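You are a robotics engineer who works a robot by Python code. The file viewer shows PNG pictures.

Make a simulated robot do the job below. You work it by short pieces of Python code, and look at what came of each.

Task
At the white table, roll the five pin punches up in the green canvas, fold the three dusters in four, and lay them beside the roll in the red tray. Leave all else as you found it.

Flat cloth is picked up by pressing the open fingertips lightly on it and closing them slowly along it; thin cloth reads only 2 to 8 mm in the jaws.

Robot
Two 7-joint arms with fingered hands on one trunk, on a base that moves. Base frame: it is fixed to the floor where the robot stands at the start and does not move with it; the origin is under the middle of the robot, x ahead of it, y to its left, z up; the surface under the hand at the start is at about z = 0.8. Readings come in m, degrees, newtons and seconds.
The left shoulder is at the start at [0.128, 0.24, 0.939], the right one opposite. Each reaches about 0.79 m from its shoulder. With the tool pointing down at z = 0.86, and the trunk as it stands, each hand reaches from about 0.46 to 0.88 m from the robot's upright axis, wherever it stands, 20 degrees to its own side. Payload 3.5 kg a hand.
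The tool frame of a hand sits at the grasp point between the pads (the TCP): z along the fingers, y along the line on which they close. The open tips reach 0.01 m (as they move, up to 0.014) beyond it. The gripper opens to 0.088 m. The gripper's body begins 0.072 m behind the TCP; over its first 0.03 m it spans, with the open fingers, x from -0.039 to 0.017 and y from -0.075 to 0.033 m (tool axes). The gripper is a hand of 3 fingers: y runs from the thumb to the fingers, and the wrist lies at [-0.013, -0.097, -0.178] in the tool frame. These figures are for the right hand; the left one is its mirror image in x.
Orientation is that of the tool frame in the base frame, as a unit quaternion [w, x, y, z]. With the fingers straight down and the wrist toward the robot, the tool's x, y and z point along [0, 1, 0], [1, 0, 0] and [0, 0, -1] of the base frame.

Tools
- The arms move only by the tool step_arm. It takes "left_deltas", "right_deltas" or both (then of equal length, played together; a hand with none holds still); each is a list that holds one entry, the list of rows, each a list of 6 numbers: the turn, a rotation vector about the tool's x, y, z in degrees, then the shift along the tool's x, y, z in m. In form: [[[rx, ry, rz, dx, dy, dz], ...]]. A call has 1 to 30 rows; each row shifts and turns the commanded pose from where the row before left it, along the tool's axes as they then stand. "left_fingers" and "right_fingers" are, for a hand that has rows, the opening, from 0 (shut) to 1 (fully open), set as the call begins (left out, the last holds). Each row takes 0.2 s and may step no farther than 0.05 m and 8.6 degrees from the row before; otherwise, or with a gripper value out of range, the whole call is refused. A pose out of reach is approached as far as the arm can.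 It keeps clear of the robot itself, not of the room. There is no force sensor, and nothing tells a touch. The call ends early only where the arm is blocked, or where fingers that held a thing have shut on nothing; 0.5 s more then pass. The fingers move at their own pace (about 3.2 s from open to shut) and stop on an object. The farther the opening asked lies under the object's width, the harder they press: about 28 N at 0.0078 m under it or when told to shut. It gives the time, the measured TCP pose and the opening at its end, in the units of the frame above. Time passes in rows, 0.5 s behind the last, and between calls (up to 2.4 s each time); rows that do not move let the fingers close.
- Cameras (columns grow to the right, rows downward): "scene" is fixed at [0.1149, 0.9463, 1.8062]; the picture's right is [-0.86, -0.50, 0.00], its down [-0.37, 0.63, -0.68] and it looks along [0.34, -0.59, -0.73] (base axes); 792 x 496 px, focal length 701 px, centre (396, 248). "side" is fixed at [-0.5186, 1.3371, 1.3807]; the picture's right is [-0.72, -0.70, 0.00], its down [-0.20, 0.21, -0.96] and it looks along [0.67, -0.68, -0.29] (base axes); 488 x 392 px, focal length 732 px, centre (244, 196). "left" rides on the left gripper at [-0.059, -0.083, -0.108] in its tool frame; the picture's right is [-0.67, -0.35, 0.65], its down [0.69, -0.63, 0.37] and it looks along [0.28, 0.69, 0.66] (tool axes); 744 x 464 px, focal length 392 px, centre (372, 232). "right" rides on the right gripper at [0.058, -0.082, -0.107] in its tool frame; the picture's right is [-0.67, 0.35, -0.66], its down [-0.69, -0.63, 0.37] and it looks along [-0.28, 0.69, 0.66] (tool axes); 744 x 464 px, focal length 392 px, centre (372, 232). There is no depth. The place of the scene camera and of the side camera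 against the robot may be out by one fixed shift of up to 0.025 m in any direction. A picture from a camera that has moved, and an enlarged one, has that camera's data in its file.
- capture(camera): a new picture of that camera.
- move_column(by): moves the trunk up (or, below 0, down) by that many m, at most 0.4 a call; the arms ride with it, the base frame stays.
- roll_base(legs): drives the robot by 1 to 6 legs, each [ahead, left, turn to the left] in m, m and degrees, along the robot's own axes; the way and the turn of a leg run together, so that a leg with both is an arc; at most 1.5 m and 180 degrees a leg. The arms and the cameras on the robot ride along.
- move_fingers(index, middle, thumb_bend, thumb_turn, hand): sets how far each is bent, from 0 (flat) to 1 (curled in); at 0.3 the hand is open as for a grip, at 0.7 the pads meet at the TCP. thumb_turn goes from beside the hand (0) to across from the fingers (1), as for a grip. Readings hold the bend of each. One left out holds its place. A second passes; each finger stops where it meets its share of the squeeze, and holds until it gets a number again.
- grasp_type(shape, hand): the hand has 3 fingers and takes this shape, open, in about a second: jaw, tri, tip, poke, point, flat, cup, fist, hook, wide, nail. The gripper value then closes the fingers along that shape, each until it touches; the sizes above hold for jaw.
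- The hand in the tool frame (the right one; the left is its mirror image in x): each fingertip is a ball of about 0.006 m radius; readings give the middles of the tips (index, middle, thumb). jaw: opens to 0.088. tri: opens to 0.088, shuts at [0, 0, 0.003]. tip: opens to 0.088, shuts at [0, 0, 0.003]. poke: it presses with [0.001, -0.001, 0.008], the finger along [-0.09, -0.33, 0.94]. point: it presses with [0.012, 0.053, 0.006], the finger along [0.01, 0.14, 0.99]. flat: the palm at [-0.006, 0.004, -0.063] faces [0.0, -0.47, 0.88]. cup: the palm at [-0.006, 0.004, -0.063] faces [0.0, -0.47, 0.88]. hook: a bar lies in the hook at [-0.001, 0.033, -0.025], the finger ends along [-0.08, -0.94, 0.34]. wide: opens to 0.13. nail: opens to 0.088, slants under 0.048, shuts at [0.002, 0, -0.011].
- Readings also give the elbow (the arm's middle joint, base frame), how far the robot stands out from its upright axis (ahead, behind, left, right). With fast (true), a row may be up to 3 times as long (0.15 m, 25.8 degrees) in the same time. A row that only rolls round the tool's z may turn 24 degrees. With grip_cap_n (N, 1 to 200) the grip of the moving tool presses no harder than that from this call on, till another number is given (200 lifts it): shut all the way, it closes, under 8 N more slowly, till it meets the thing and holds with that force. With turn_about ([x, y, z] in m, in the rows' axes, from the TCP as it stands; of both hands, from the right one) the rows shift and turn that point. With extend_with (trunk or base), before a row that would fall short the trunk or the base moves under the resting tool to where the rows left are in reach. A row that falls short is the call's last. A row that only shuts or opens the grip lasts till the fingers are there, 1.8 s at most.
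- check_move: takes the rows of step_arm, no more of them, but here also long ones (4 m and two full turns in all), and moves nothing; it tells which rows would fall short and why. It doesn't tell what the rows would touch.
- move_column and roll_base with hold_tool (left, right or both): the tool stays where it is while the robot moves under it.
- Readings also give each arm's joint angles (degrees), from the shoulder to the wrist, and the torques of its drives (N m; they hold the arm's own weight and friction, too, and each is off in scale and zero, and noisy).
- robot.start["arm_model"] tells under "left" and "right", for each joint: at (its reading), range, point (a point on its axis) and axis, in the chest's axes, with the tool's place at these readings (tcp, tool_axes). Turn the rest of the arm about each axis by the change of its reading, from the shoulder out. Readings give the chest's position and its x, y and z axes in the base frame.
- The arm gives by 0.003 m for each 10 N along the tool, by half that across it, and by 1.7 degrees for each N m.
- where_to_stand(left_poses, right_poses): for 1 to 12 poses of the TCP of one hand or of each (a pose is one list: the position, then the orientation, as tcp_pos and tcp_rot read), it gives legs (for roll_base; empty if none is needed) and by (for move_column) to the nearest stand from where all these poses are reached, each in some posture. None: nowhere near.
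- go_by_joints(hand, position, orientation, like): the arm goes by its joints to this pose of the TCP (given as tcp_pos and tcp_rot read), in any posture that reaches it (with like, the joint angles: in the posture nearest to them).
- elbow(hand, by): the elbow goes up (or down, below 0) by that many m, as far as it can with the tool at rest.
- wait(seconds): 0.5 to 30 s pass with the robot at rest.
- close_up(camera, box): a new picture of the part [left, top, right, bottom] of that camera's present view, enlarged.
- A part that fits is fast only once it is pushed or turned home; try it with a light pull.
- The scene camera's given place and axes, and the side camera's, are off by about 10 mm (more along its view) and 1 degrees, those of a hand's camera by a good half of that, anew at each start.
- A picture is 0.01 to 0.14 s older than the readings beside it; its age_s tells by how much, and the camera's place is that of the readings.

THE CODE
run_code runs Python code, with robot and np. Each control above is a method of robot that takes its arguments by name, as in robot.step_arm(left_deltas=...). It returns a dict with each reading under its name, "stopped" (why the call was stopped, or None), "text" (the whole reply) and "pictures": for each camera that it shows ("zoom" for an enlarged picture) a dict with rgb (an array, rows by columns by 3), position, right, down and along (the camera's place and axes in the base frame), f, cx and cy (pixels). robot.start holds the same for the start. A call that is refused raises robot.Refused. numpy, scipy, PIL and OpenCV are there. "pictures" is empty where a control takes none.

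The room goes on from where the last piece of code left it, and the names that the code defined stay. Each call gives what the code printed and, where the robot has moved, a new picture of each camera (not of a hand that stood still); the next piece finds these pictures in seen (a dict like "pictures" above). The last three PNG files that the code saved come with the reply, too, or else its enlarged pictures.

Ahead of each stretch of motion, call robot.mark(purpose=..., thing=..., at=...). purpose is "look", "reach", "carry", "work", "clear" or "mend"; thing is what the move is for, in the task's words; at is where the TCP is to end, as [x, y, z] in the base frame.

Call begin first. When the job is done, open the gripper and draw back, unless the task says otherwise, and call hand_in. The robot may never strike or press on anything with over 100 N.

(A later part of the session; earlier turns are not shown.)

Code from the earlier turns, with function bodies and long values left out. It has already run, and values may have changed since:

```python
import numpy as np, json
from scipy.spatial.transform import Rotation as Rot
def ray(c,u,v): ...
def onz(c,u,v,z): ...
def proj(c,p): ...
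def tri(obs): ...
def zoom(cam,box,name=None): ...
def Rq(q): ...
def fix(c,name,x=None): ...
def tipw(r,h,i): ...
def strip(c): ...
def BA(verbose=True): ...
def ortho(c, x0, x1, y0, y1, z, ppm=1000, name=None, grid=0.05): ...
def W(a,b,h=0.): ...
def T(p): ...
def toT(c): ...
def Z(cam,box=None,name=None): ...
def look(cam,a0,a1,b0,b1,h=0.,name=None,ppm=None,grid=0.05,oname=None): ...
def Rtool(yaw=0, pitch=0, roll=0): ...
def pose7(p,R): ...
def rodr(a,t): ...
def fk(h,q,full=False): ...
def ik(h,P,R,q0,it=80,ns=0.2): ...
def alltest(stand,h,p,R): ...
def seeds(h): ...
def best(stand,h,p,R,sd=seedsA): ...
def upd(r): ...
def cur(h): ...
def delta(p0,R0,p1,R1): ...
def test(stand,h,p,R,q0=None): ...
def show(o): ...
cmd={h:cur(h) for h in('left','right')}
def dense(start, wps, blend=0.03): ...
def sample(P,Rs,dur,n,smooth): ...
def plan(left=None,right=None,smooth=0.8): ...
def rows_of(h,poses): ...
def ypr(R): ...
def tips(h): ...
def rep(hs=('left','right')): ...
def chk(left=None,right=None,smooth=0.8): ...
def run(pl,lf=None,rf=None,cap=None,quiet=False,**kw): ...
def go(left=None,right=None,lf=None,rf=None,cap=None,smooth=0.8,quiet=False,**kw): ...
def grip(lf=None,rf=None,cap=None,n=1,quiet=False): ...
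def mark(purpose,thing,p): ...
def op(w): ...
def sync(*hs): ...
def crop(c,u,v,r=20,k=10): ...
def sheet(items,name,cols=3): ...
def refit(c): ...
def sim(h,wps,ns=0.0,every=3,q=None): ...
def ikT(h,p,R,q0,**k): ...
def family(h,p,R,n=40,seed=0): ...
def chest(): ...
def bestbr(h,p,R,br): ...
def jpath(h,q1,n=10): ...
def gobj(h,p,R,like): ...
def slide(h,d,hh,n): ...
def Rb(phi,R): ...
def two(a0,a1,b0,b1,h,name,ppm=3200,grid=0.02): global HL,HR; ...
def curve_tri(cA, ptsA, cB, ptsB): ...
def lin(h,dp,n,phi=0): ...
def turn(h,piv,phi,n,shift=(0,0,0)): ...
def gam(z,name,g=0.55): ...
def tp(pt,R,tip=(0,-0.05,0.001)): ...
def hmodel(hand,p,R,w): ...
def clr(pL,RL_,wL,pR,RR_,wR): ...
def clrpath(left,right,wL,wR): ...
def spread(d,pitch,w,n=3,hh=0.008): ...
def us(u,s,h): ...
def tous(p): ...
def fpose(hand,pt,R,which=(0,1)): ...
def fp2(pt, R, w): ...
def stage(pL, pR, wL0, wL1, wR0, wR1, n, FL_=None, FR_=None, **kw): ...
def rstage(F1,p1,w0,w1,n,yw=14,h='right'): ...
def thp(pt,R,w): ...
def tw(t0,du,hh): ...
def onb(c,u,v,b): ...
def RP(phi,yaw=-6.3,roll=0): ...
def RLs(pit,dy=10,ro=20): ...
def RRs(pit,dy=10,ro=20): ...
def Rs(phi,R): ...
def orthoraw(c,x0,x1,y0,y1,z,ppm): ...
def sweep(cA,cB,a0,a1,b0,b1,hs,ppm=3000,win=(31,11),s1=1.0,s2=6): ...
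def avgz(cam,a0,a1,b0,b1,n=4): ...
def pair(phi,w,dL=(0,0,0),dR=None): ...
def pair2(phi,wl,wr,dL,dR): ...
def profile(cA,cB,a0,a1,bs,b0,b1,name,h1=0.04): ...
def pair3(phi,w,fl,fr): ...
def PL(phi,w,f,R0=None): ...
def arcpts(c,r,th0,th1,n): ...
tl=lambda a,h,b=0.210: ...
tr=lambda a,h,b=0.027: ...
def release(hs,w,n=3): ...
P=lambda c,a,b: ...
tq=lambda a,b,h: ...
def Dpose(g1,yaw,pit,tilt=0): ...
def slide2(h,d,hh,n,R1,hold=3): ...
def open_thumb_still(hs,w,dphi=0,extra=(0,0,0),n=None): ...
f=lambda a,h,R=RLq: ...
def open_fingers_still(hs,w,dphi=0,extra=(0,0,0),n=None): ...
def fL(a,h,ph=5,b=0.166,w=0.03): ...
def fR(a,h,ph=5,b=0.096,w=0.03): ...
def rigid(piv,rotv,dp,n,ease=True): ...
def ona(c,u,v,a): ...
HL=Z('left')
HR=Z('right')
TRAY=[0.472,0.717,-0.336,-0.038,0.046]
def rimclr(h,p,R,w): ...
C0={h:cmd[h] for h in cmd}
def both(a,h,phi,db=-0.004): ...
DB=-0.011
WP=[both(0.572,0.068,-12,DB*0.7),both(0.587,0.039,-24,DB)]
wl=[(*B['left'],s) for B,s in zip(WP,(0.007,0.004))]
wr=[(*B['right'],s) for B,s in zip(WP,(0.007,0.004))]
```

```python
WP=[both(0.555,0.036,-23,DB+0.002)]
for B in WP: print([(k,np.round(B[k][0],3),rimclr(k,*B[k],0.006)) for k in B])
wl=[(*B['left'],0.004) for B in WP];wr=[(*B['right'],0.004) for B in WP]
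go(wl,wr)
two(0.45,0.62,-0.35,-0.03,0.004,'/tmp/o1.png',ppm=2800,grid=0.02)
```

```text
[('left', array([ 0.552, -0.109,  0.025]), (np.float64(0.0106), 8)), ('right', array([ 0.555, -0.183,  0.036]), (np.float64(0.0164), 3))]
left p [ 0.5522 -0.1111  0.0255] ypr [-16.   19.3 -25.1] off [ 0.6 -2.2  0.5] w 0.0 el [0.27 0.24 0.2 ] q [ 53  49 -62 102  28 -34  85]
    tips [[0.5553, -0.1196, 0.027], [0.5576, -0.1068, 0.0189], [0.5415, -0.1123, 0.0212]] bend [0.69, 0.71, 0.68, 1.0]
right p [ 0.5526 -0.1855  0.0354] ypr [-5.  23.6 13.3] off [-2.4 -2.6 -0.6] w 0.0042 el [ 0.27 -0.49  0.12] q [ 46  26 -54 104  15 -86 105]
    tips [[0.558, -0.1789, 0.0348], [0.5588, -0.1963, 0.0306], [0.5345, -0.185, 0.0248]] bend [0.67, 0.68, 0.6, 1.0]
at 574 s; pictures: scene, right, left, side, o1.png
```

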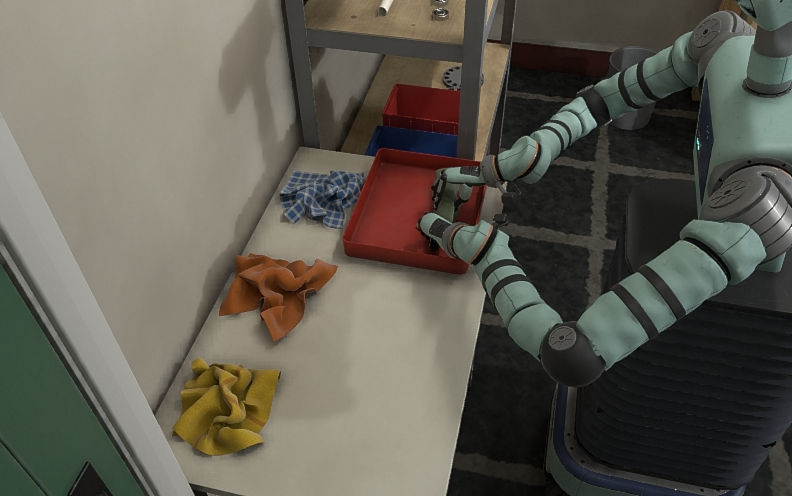

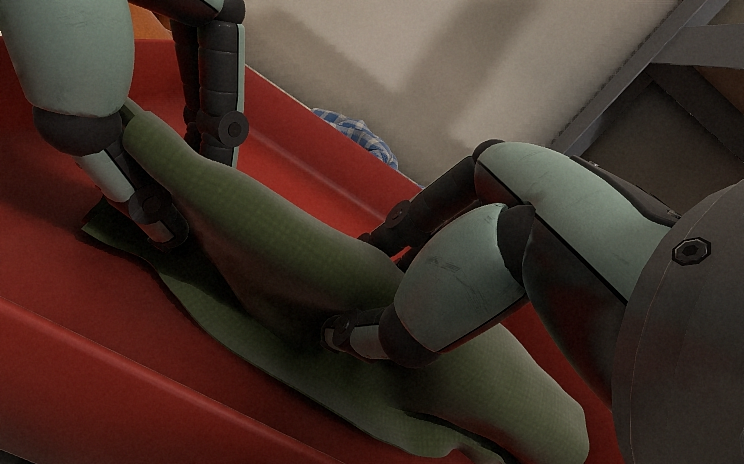

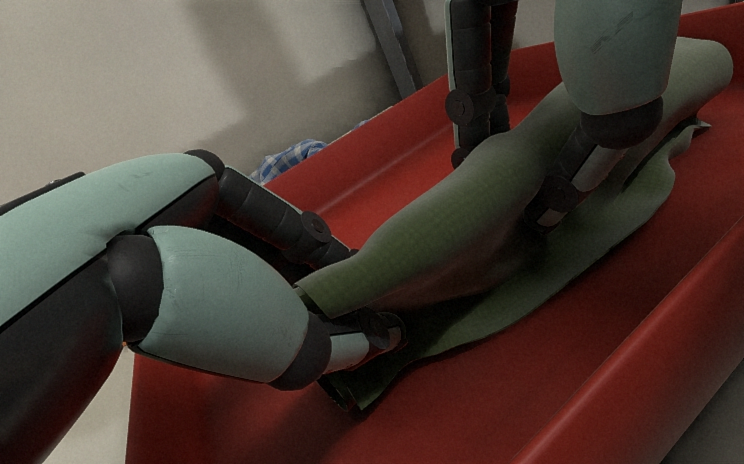

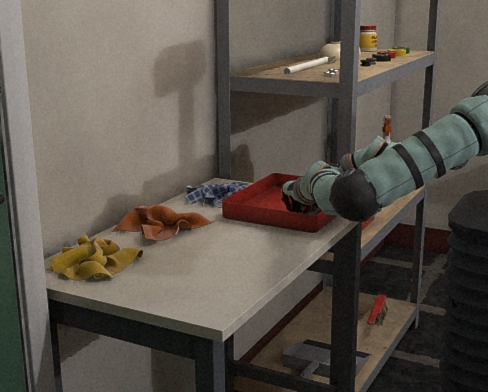

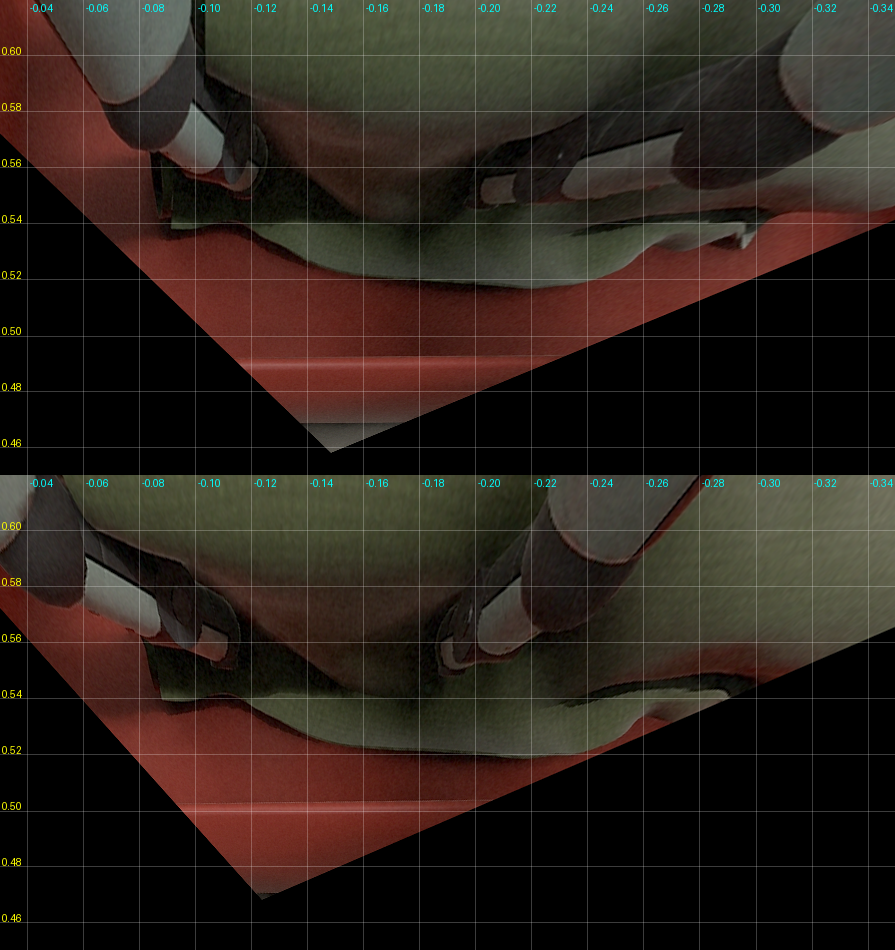

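```python
WP=[both(0.538,0.032,-16,DB+0.002),both(0.523,0.0275,-6,DB+0.002)]
for B in WP: print([(k,np.round(B[k][0],3),rimclr(k,*B[k],0.004),rimclr(k,*B[k],0.03)) for k in B])
wl=[(*B['left'],0.004) for B in WP];wr=[(*B['right'],0.004) for B in WP]
go(wl,wr)
two(0.45,0.62,-0.35,-0.03,0.004,'/tmp/o1.png',ppm=2800,grid=0.02)
z=look('scene',0.44,0.66,-0.35,-0.03,0.0,'/tmp/z2.png')
```

```text
[('left', array([ 0.533, -0.109,  0.021]), (np.float64(0.0093), 3), (np.float64(0.0093), 3)), ('right', array([ 0.538, -0.183,  0.032]), (np.float64(0.0158), 2), (np.float64(0.0096), 2))]
[('left', array([ 0.517, -0.109,  0.018]), (np.float64(0.0061), 2), (np.float64(0.0001), 2)), ('right', array([ 0.523, -0.183,  0.028]), (np.float64(0.01), 2), (np.float64(0.0059), 2))]
left p [ 0.5162 -0.1115  0.0198] ypr [-15.1   2.8 -29.9] off [-0.4 -2.7  1.8] w 0.0 el [0.3  0.25 0.25] q [ 64  53 -74 104  52 -36  86]
    tips [[0.5198, -0.1207, 0.0206], [0.5194, -0.1073, 0.0118], [0.5058, -0.1155, 0.0195]] bend [0.68, 0.71, 0.68, 0.99]
right p [ 0.5213 -0.1858  0.0306] ypr [-4.4  6.4 11.5] off [-1.7 -2.9  3.1] w 0.0038 el [ 0.27 -0.47  0.12] q [  47   23  -47  105   39 -100  102]
    tips [[0.5263, -0.1792, 0.0283], [0.5258, -0.1966, 0.0242], [0.5008, -0.1854, 0.0258]] bend [0.67, 0.68, 0.6, 1.0]
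at 578 s; pictures: scene, right, left, side, o1.png, z2.png
```

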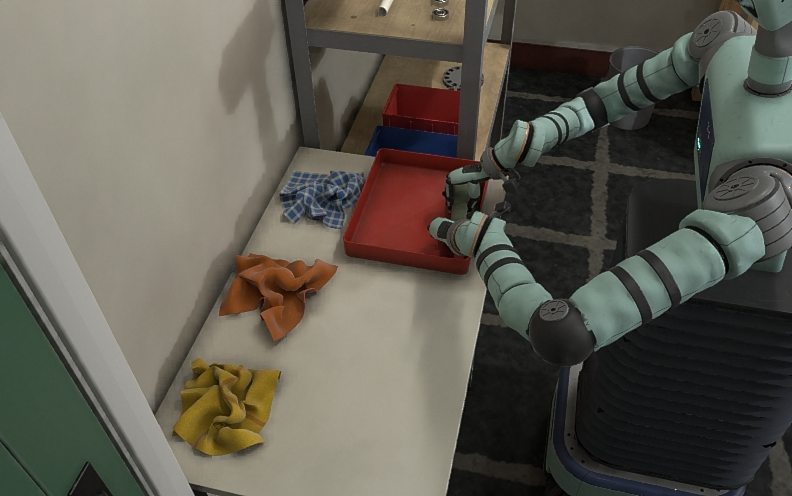

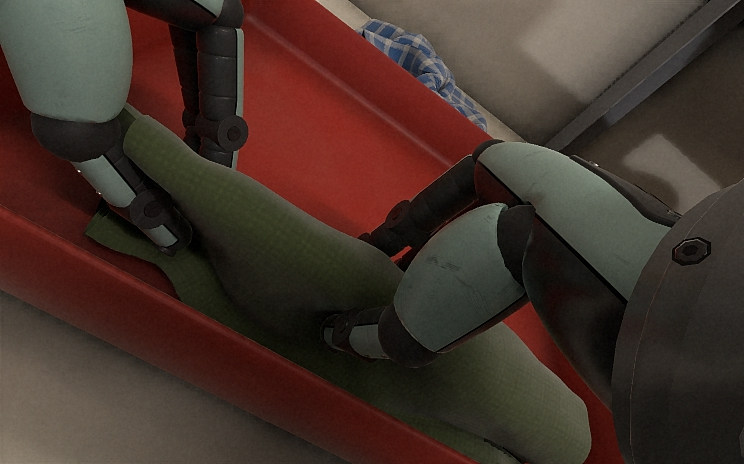

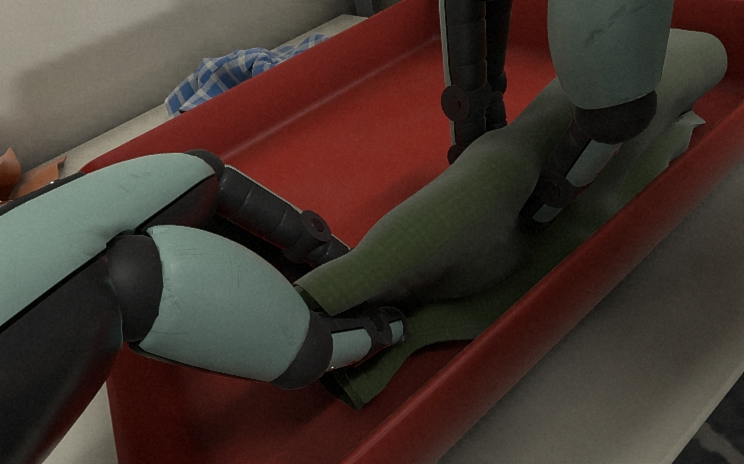

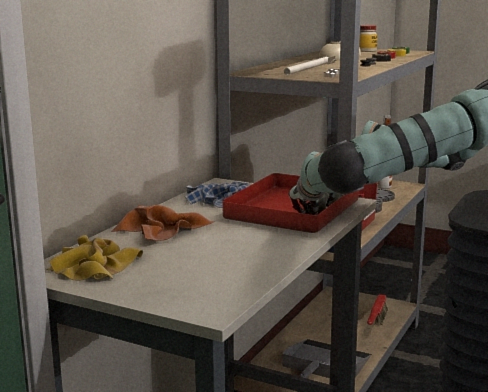

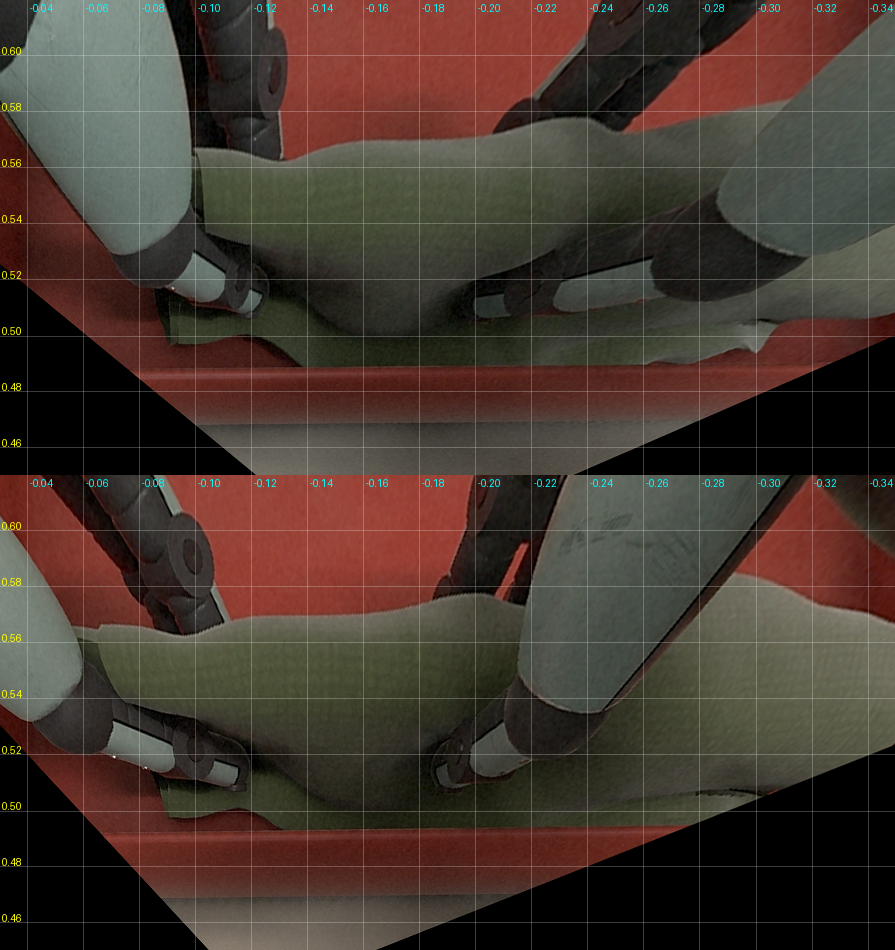

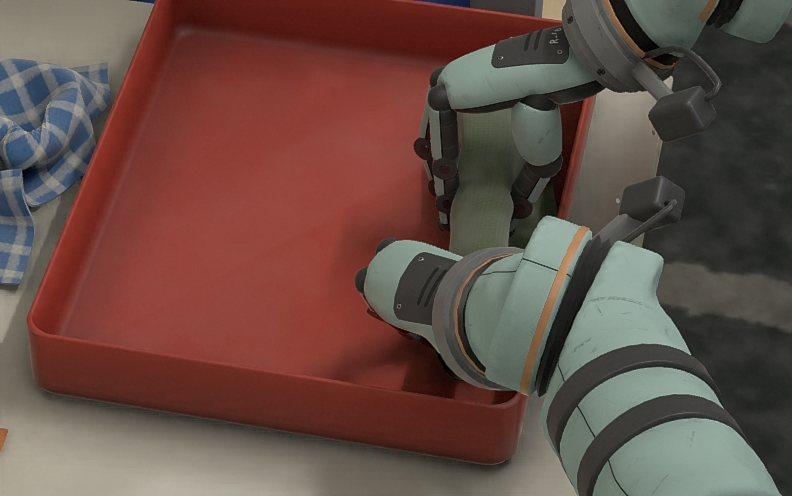

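```python
mark('clear','canvas roll',(0.53,-0.185,0.10))
pl={'left':lin('left',(0.005,0,0.002),6),'right':lin('right',(0,0,0.002),6)}
print(rimclr('left',*pl['left'][-1],0.03),rimclr('right',*pl['right'][-1],0.04))
try: run(pl,lf=op(0.03),rf=op(0.04))
except RuntimeError as e: print(e)
z=look('scene',0.44,0.66,-0.35,-0.03,0.0,'/tmp/z2.png')
```

```text
(np.float64(0.0055), 2) (np.float64(0.0066), 2)
left p [ 0.5212 -0.1118  0.0211] ypr [-15.2   2.9 -29.9] off [-0.4 -3.   1.1] w 0.0201 el [0.3  0.25 0.25] q [ 65  53 -74 103  53 -36  85]
    tips [[0.5361, -0.123, 0.0204], [0.538, -0.1101, 0.0148], [0.5044, -0.109, 0.0188]] bend [0.6, 0.61, 0.61, 1.0]
right p [ 0.5211 -0.1851  0.0281] ypr [-4.5  6.3 11.6] off [-1.9 -2.2 -1.4] w 0.0312 el [ 0.27 -0.47  0.12] q [  47   23  -47  105   39 -100  102]
    tips [[0.5441, -0.1808, 0.0285], [0.5454, -0.1946, 0.0262], [0.5012, -0.1827, 0.0236]] bend [0.56, 0.54, 0.57, 1.0]
at 580 s; pictures: scene, right, left, side, z2.png
```

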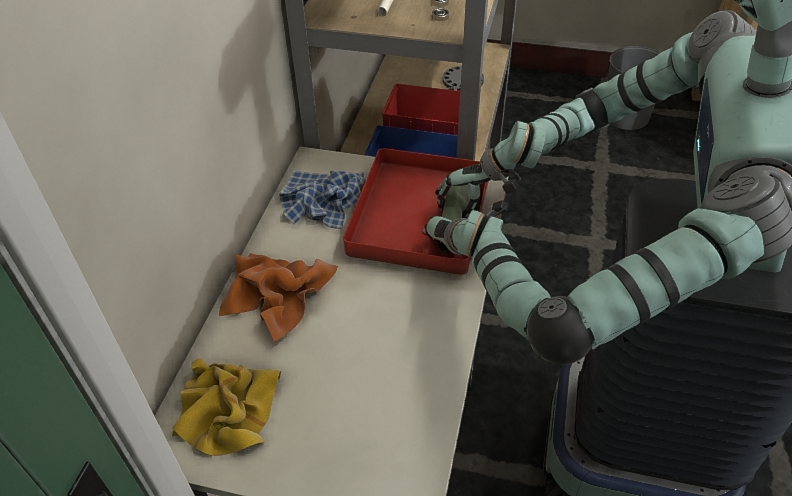

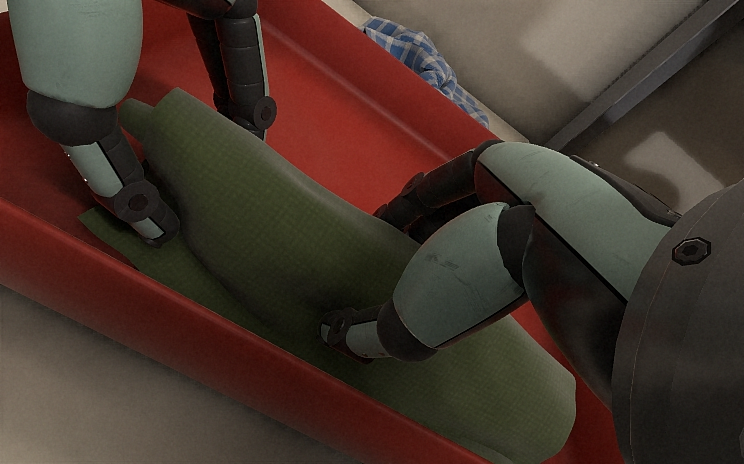

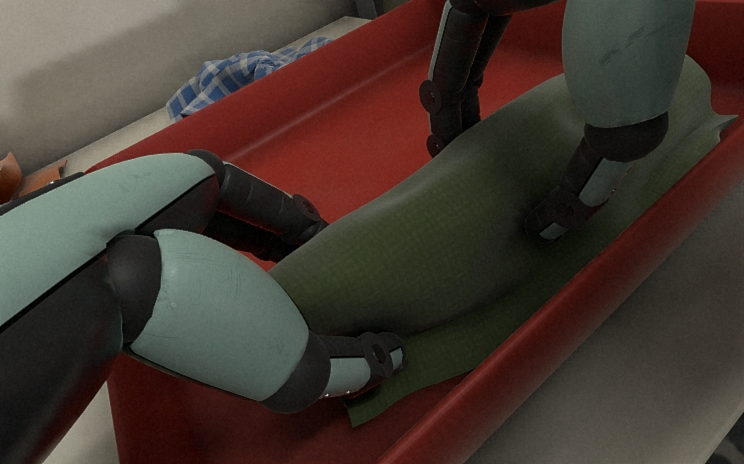

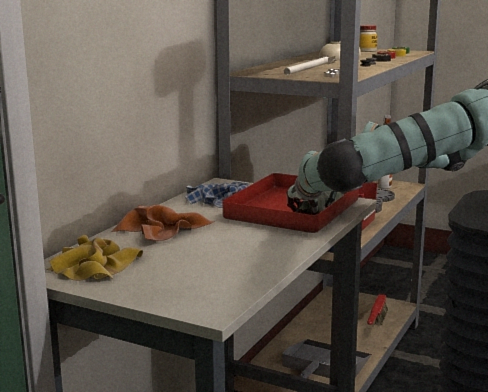

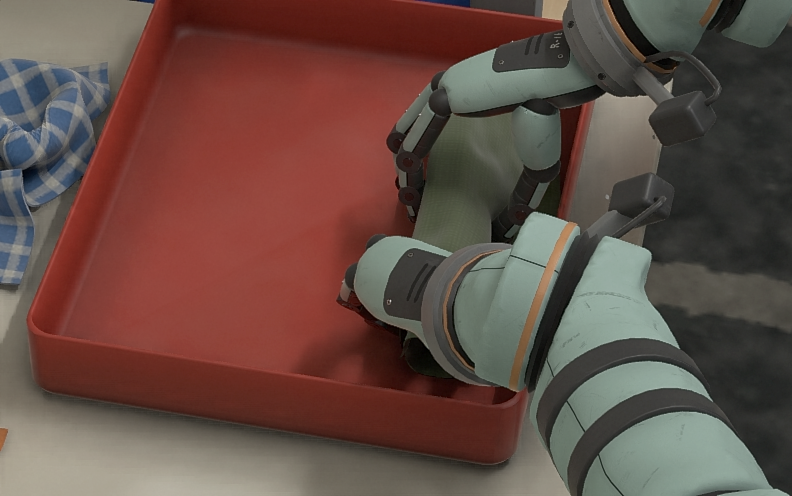

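```python
pL,RL_=cmd['left'];pR,RR_=cmd['right']
wl=[(pL+[0.003,0.008,0.012],RL_,0.003),(pL+[0.008,0.03,0.05],RL_,0.008),((0.56,-0.03,0.12),Rtool(-25,0,-15),0.015)]
wr=[(pR+[0.0,-0.002,0.012],RR_,0.003),(pR+[0.003,-0.008,0.05],RR_,0.008),((0.56,-0.21,0.13),Rtool(0,0,4),0.015)]
pl=plan(wl,wr)
print([rimclr('left',*x,0.045)[0] for x in pl['left'][:10]],[rimclr('right',*x,0.052)[0] for x in pl['right'][:10]])
chk(wl,wr)
try: run(pl,lf=op(0.045),rf=op(0.052))
except RuntimeError as e: print(e)
z=look('scene',0.44,0.66,-0.35,-0.03,0.0,'/tmp/z2.png')
```

```text
[np.float64(0.0027), np.float64(0.0041), np.float64(0.006), np.float64(0.008), np.float64(0.0101), np.float64(0.0114), np.float64(0.0135), np.float64(0.0156), np.float64(0.0165), np.float64(0.0186)] [np.float64(0.0007), np.float64(0.0008), np.float64(0.0014), np.float64(0.0024), np.float64(0.0038), np.float64(0.0062), np.float64(0.0093), np.float64(0.0099), np.float64(0.0121), np.float64(0.016)]
18 rows: every row is in reach
left fingertips at the last pose, as now bent (base frame): [[0.562, 0.117, 0.918], [0.561, 0.131, 0.916], [0.529, 0.126, 0.918]]
right fingertips at the last pose, as now bent (base frame): [[0.616, -0.037, 0.926], [0.62, -0.05, 0.924], [0.576, -0.054, 0.926]]
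left p [ 0.5595 -0.0329  0.121 ] ypr [-24.6  -0.2 -15.2] off [-0.5 -2.9  1. ] w 0.0445 el [0.3  0.27 0.36] q [ 87  65 -83 101  93 -43  51]
    tips [[0.5831, -0.0496, 0.1184], [0.5889, -0.0377, 0.1156], [0.533, -0.0218, 0.1184]] bend [0.49, 0.5, 0.5, 1.0]
right p [ 0.5587 -0.2128  0.1288] ypr [ 0.3 -0.2  4.4] off [-1.3 -2.8 -1.2] w 0.0524 el [ 0.33 -0.46  0.18] q [  60   23  -35  100   66 -120   96]
    tips [[0.591, -0.207, 0.1261], [0.5915, -0.2227, 0.1246], [0.5253, -0.2127, 0.1261]] bend [0.46, 0.46, 0.46, 1.0]
at 585 s; pictures: scene, right, left, side, z2.png
```

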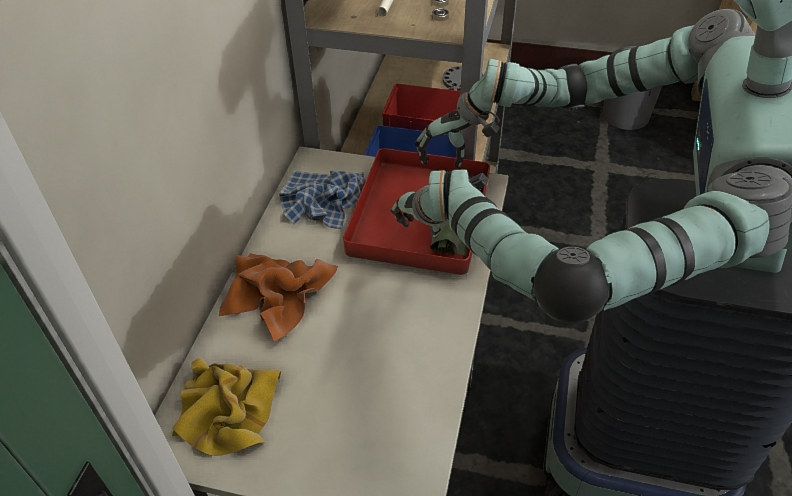

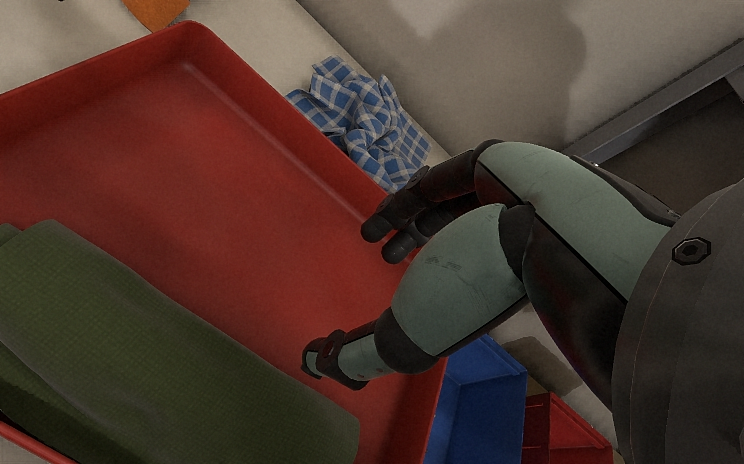

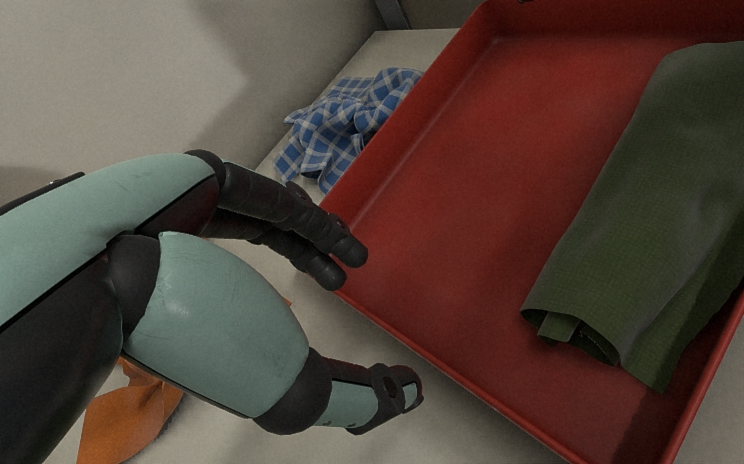

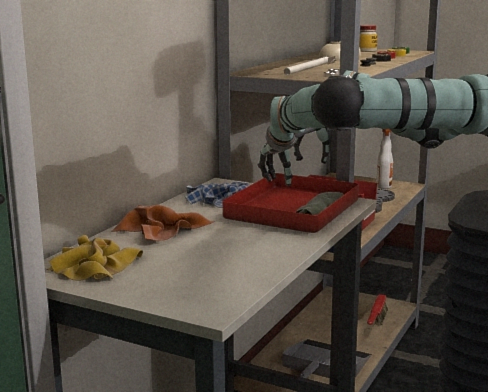

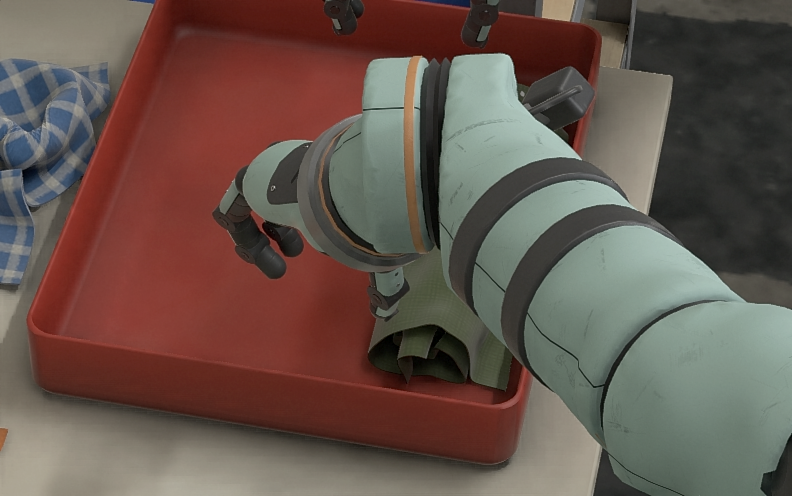

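```python
two(0.45,0.62,-0.35,-0.03,0.018,'/tmp/o1.png',ppm=2800,grid=0.02)
z=look('scene',0.48,0.57,-0.10,-0.06,0.0,None);gam(z,'/tmp/z1.png',0.6)
z=Z('left',[500,270,700,410]);gam(z,'/tmp/z2.png',0.55)
```

```text
at 585 s; pictures: o1.png, z1.png, z2.png
```

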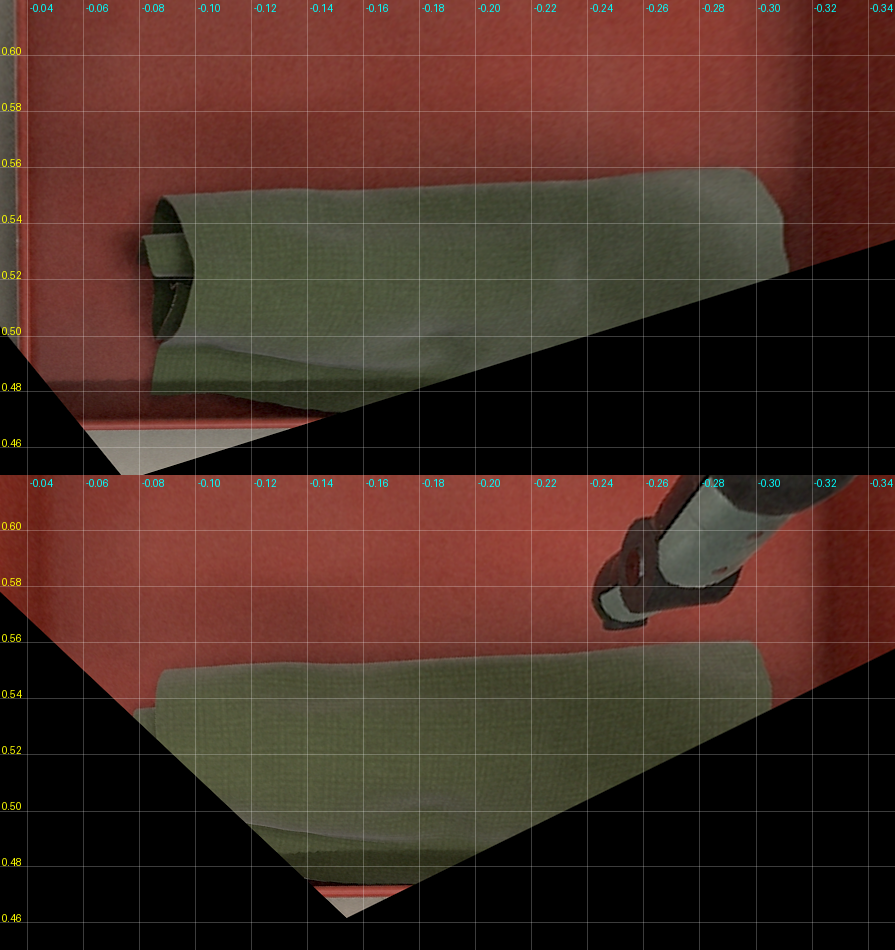

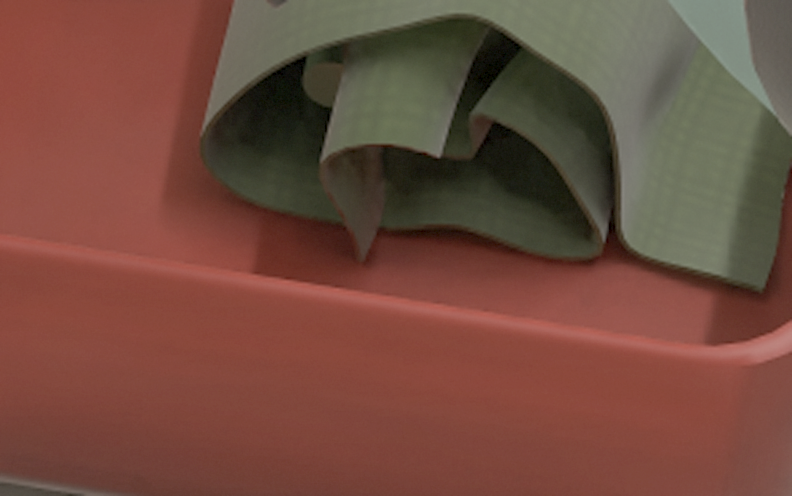

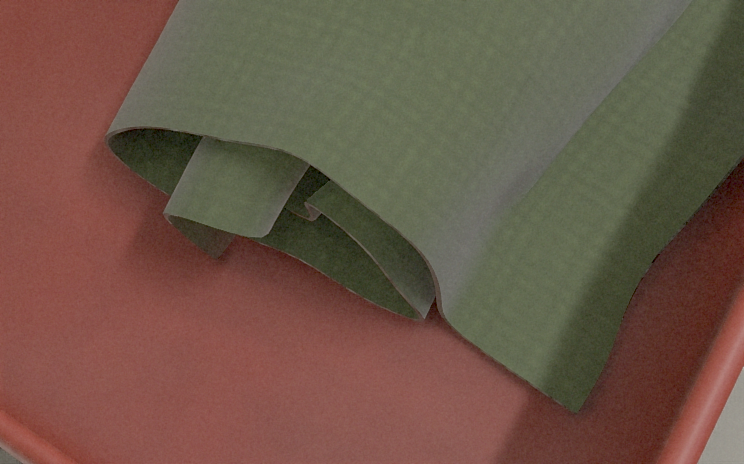

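```python
c=Z('scene');print(proj(c,[0.53,-0.09,0.015]))
```

```text
[441.4091 247.9547]
at 585 s; pictures: none, as the robot has not moved
```

```python
def avgbox(cam,box,n=6):
    zs_=[Z(cam,box) for i in range(n)];z=dict(zs_[0]);z['rgb']=np.mean([q['rgb'] for q in zs_],0);return z
zA=avgbox('scene',[420,228,480,266]);gam(zA,'/tmp/z1.png',0.5)
zB=avgbox('side',[290,185,350,225]);gam(zB,'/tmp/z2.png',0.55)
zC=avgbox('left',[480,20,744,400]);gam(zC,'/tmp/z3.png',0.6)
```

```text
at 585 s; pictures: z1.png, z2.png, z3.png
```

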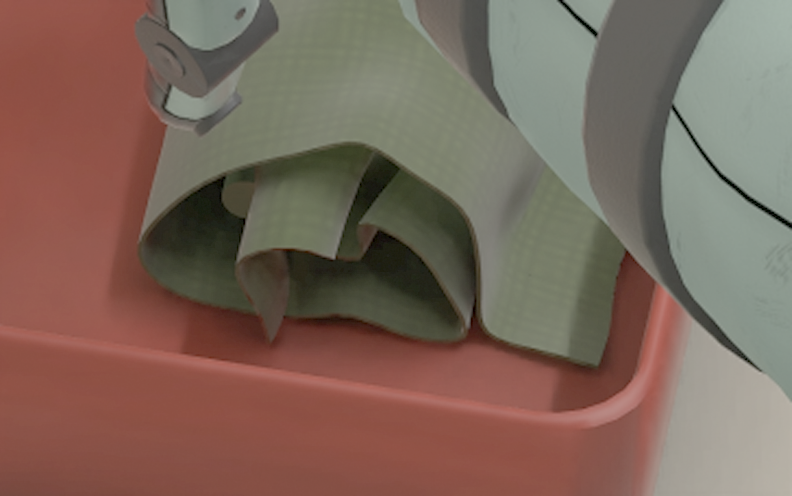

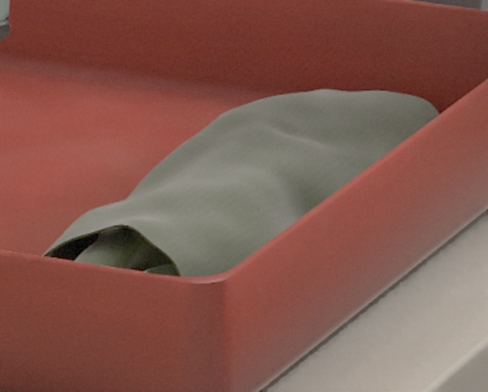

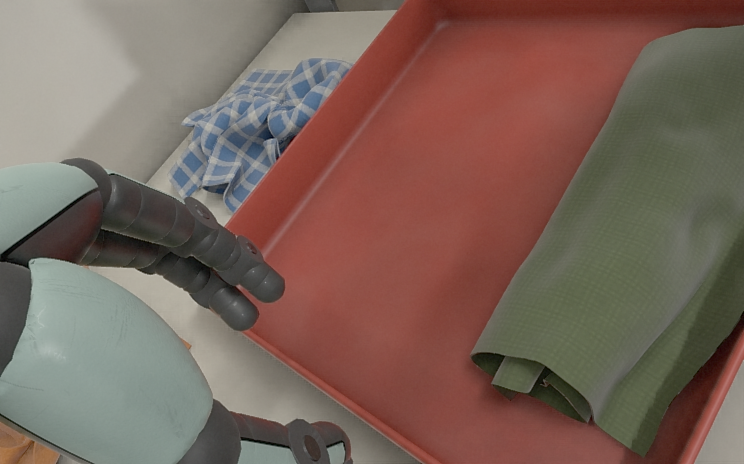

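```python
cA=avgz('left',0.47,0.57,-0.20,-0.09,6);cB=avgz('right',0.47,0.57,-0.20,-0.09,6)
profile(cA,cB,0.47,0.57,[-0.115,-0.14,-0.165,-0.185],-0.20,-0.10,'/tmp/p1.png',h1=0.045)
c0_=toT(fix(robot.start['pictures']['scene'],'scene'))
ortho(c0_,0.40,0.95,-0.36,0.48,0.0,1100,'/tmp/o0.png',0.05)
```

```text
at 585 s; pictures: p1.png, o0.png
```

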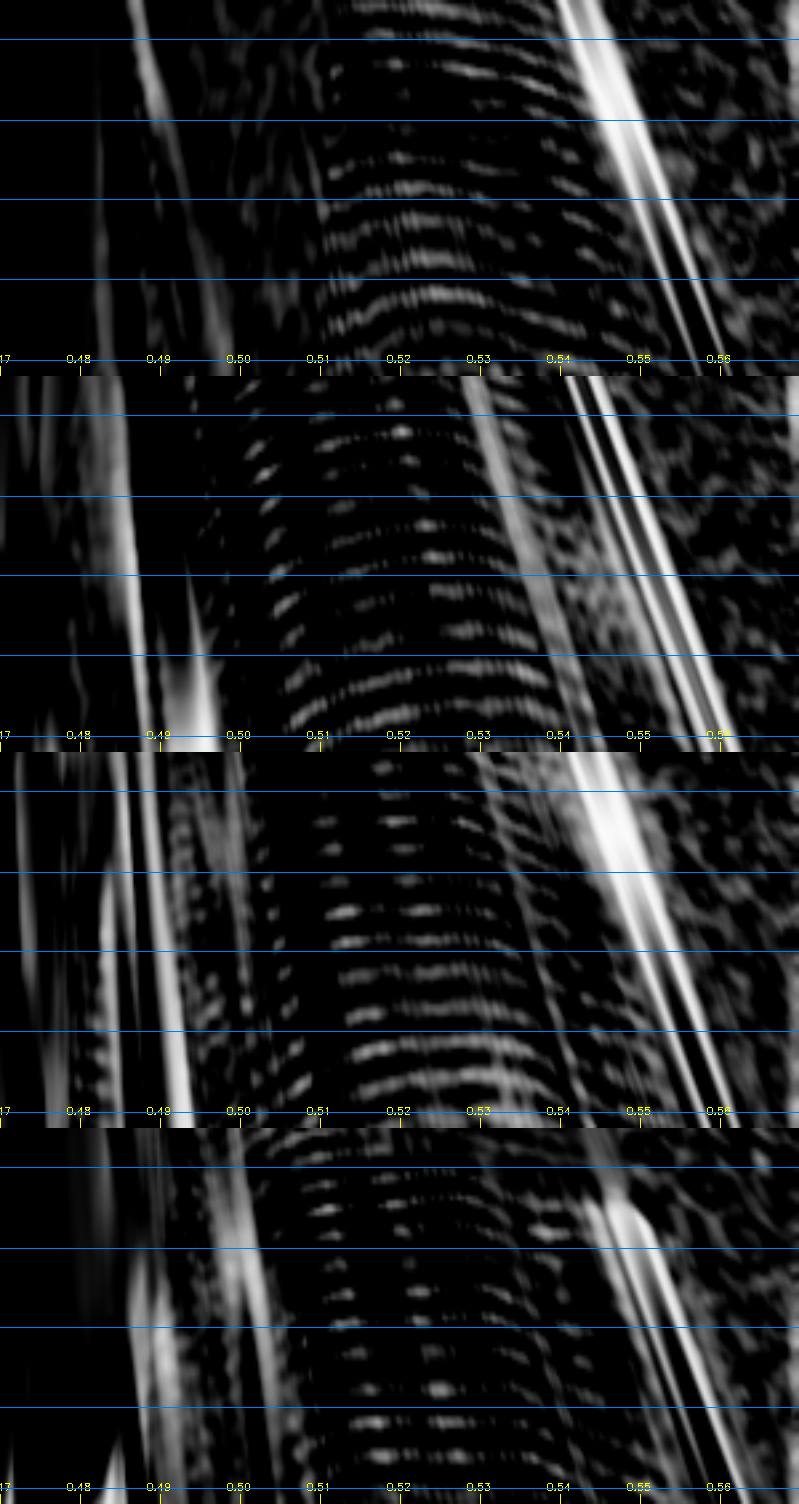

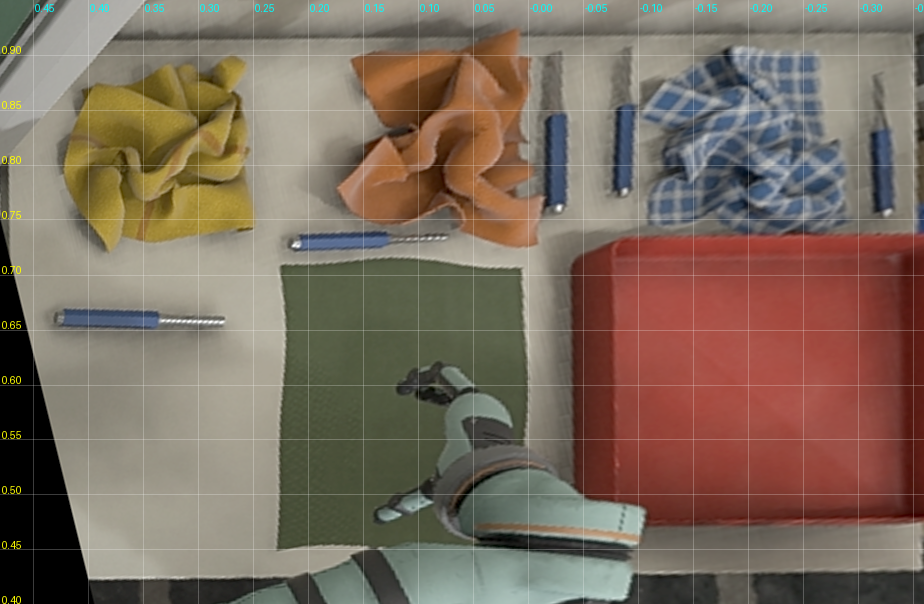

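```python
import os
print(sorted(os.listdir('/tmp'))[:80])
RS=Rtool(-90,0,-10)
wl=[((0.53,-0.11,0.10),Rtool(-60,0,-12),0.02),((0.495,-0.188,0.065),RS,0.015)]
wr=[((0.50,-0.26,0.145),Rtool(5,0,2),0.02),((0.43,-0.31,0.15),Rtool(12,0,0),0.02)]
sim('left',wl+[((0.484,-0.188,0.017),RS,0.01),((0.53,-0.188,0.032),RS,0.01),((0.59,-0.188,0.05),RS,0.02),((0.59,-0.188,0.017),RS,0.02)],every=3)
sim('right',wr)
chk(wl,wr)
print(clrpath(wl,wr,0.07,0.052))
```

```text
['left.png', 'o0.png', 'o1.png', 'p1.png', 'right.png', 'scene.png', 'side.png', 'z1.png', 'z2.png', 'z3.png']
0 [ 0.56 -0.04  0.12] err 0.000 m 45 [ 86  65 -83  99  96 -43  45] el [0.31 0.26 0.36] wr [0.5  0.06 0.29]
3 [ 0.54 -0.08  0.11] err 0.000 m 50 [ 84  57 -79  94 110 -46  19] el [0.33 0.24 0.34] wr [0.51 0.03 0.28]
6 [ 0.52 -0.12  0.09] err 0.000 m 43 [ 82  49 -75  87 121 -55   0] el [0.34 0.2  0.31] wr [ 0.53 -0.01  0.27]
9 [ 0.51 -0.16  0.08] err 0.000 m 38 [ 81  41 -74  81 126 -62 -13] el [0.36 0.17 0.29] wr [ 0.53 -0.06  0.25]
12 [ 0.49 -0.19  0.06] err 0.000 m 35 [ 81  34 -73  76 129 -67 -22] el [0.36 0.13 0.28] wr [ 0.54 -0.09  0.23]
15 [ 0.49 -0.19  0.03] err 0.000 m 38 [ 78  32 -74  75 126 -65 -24] el [0.36 0.13 0.26] wr [ 0.53 -0.09  0.2 ]
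18 [ 0.5  -0.19  0.02] err 0.000 m 36 [ 77  30 -73  70 128 -66 -27] el [0.36 0.12 0.25] wr [ 0.54 -0.09  0.19]
21 [ 0.53 -0.19  0.03] err 0.000 m 32 [ 79  26 -71  60 132 -72 -31] el [0.36 0.1  0.26] wr [ 0.57 -0.09  0.2 ]
24 [ 0.58 -0.19  0.05] err 0.000 m 23 [ 85  14 -67  30 141 -85 -41] el [0.37 0.03 0.27] wr [ 0.62 -0.09  0.22]
27 [ 0.59 -0.19  0.02] err 0.011 m 17 [ 85   9 -70  19 144 -85 -48] el [0.36 0.01 0.26] wr [ 0.62 -0.09  0.19]
0 [ 0.56 -0.21  0.13] err 0.000 m 43 [  61   23  -35  100   66 -121   96] el [ 0.33 -0.46  0.18] wr [ 0.46 -0.24  0.31]
3 [ 0.51 -0.25  0.14] err 0.000 m 30 [  56   29  -32  114   75 -129   99] el [ 0.31 -0.5   0.17] wr [ 0.42 -0.28  0.32]
6 [ 0.47 -0.28  0.15] err 0.000 m 17 [  50   36  -29  127   84 -134  101] el [ 0.29 -0.54  0.17] wr [ 0.37 -0.31  0.33]
9 [ 0.43 -0.31  0.15] err 0.000 m 8 [  46   42  -26  136   89 -135  101] el [ 0.27 -0.57  0.17] wr [ 0.34 -0.34  0.33]
13 rows: every row is in reach
left fingertips at the last pose, as now bent (base frame): [[0.531, -0.074, 0.863], [0.544, -0.07, 0.861], [0.52, -0.017, 0.863]]
right fingertips at the last pose, as now bent (base frame): [[0.525, -0.161, 0.946], [0.532, -0.175, 0.946], [0.47, -0.197, 0.946]]
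(np.float64(0.063), 6, 4)
at 585 s; pictures: scene, side
```

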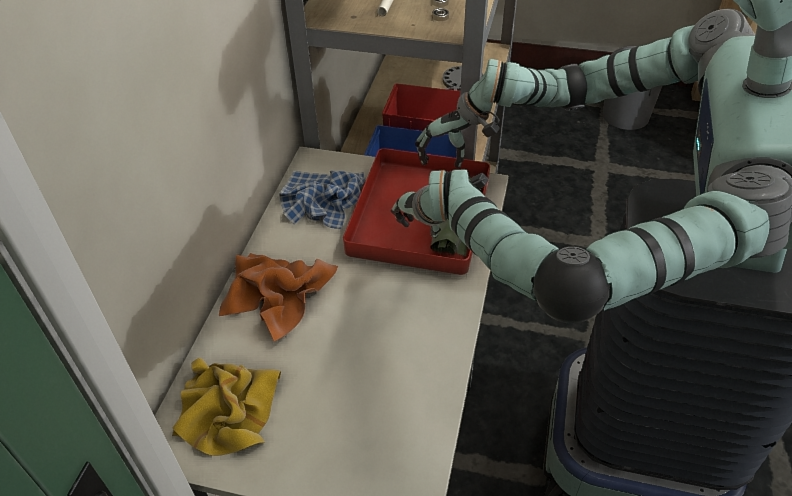

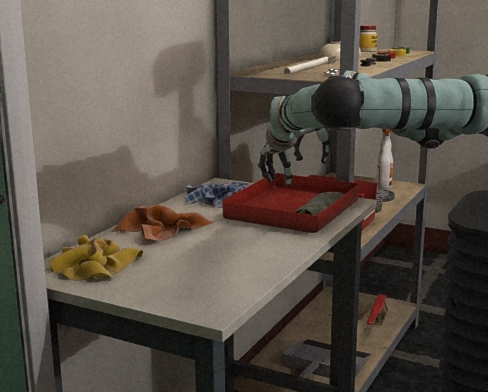

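```python
wr=[((0.48,-0.285,0.135),Rtool(25,5,4),0.015)]
sim('right',wr,every=10)
wl=[((0.53,-0.11,0.10),Rtool(-60,0,-12),0.02),((0.492,-0.188,0.062),RS,0.015)]
print(clrpath(wl,wr,0.088,0.052))
mark('reach','canvas roll, to roll it onto its tail',(0.484,-0.188,0.018))
r=upd(robot.grasp_type(shape='tip',hand='left'));rep(['left'])
go(wl,wr,lf=op(0.07))
z=look('scene',0.44,0.66,-0.35,-0.03,0.0,'/tmp/z2.png')
```

```text
0 [ 0.56 -0.21  0.13] err 0.000 m 44 [  60   23  -35  100   65 -119   95] el [ 0.33 -0.46  0.18] wr [ 0.46 -0.24  0.31]
8 [ 0.48 -0.28  0.14] err 0.000 m 20 [  44   41  -25  124   75 -105   67] el [ 0.26 -0.57  0.16] wr [ 0.39 -0.36  0.3 ]
(np.float64(0.019), 6, 4)
left p [ 0.559  -0.0326  0.1213] ypr [-24.6  -0.2 -15.2] off [-1.  -2.6  1.3] w 0.0813 el [0.3  0.27 0.36] q [ 87  66 -83 101  93 -43  51]
    tips [[0.6027, -0.0527, 0.1189], [0.5643, -0.0159, 0.1554], [0.5136, -0.0119, 0.1209]] bend [0.31, 0.91, 0.34, 0.98]
left p [ 0.4924 -0.1908  0.0626] ypr [-89.2  -0.2 -10.4] off [ 0.4 -2.8  0.6] w 0.0707 el [0.36 0.14 0.28] q [ 81  34 -73  77 128 -67 -19]
    tips [[0.4922, -0.2321, 0.0586], [0.5066, -0.1877, 0.0996], [0.4908, -0.1489, 0.0609]] bend [0.37, 0.93, 0.38, 1.0]
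right p [ 0.4788 -0.2874  0.1332] ypr [25.   4.8  4.6] off [-1.2 -2.4 -1.8] w 0.0524 el [ 0.26 -0.57  0.16] q [  43   41  -24  125   76 -104   68]
    tips [[0.5058, -0.2686, 0.1334], [0.5129, -0.2826, 0.1319], [0.4487, -0.3011, 0.1276]] bend [0.46, 0.46, 0.46, 1.0]
at 590 s; pictures: scene, right, left, side, z2.png
```

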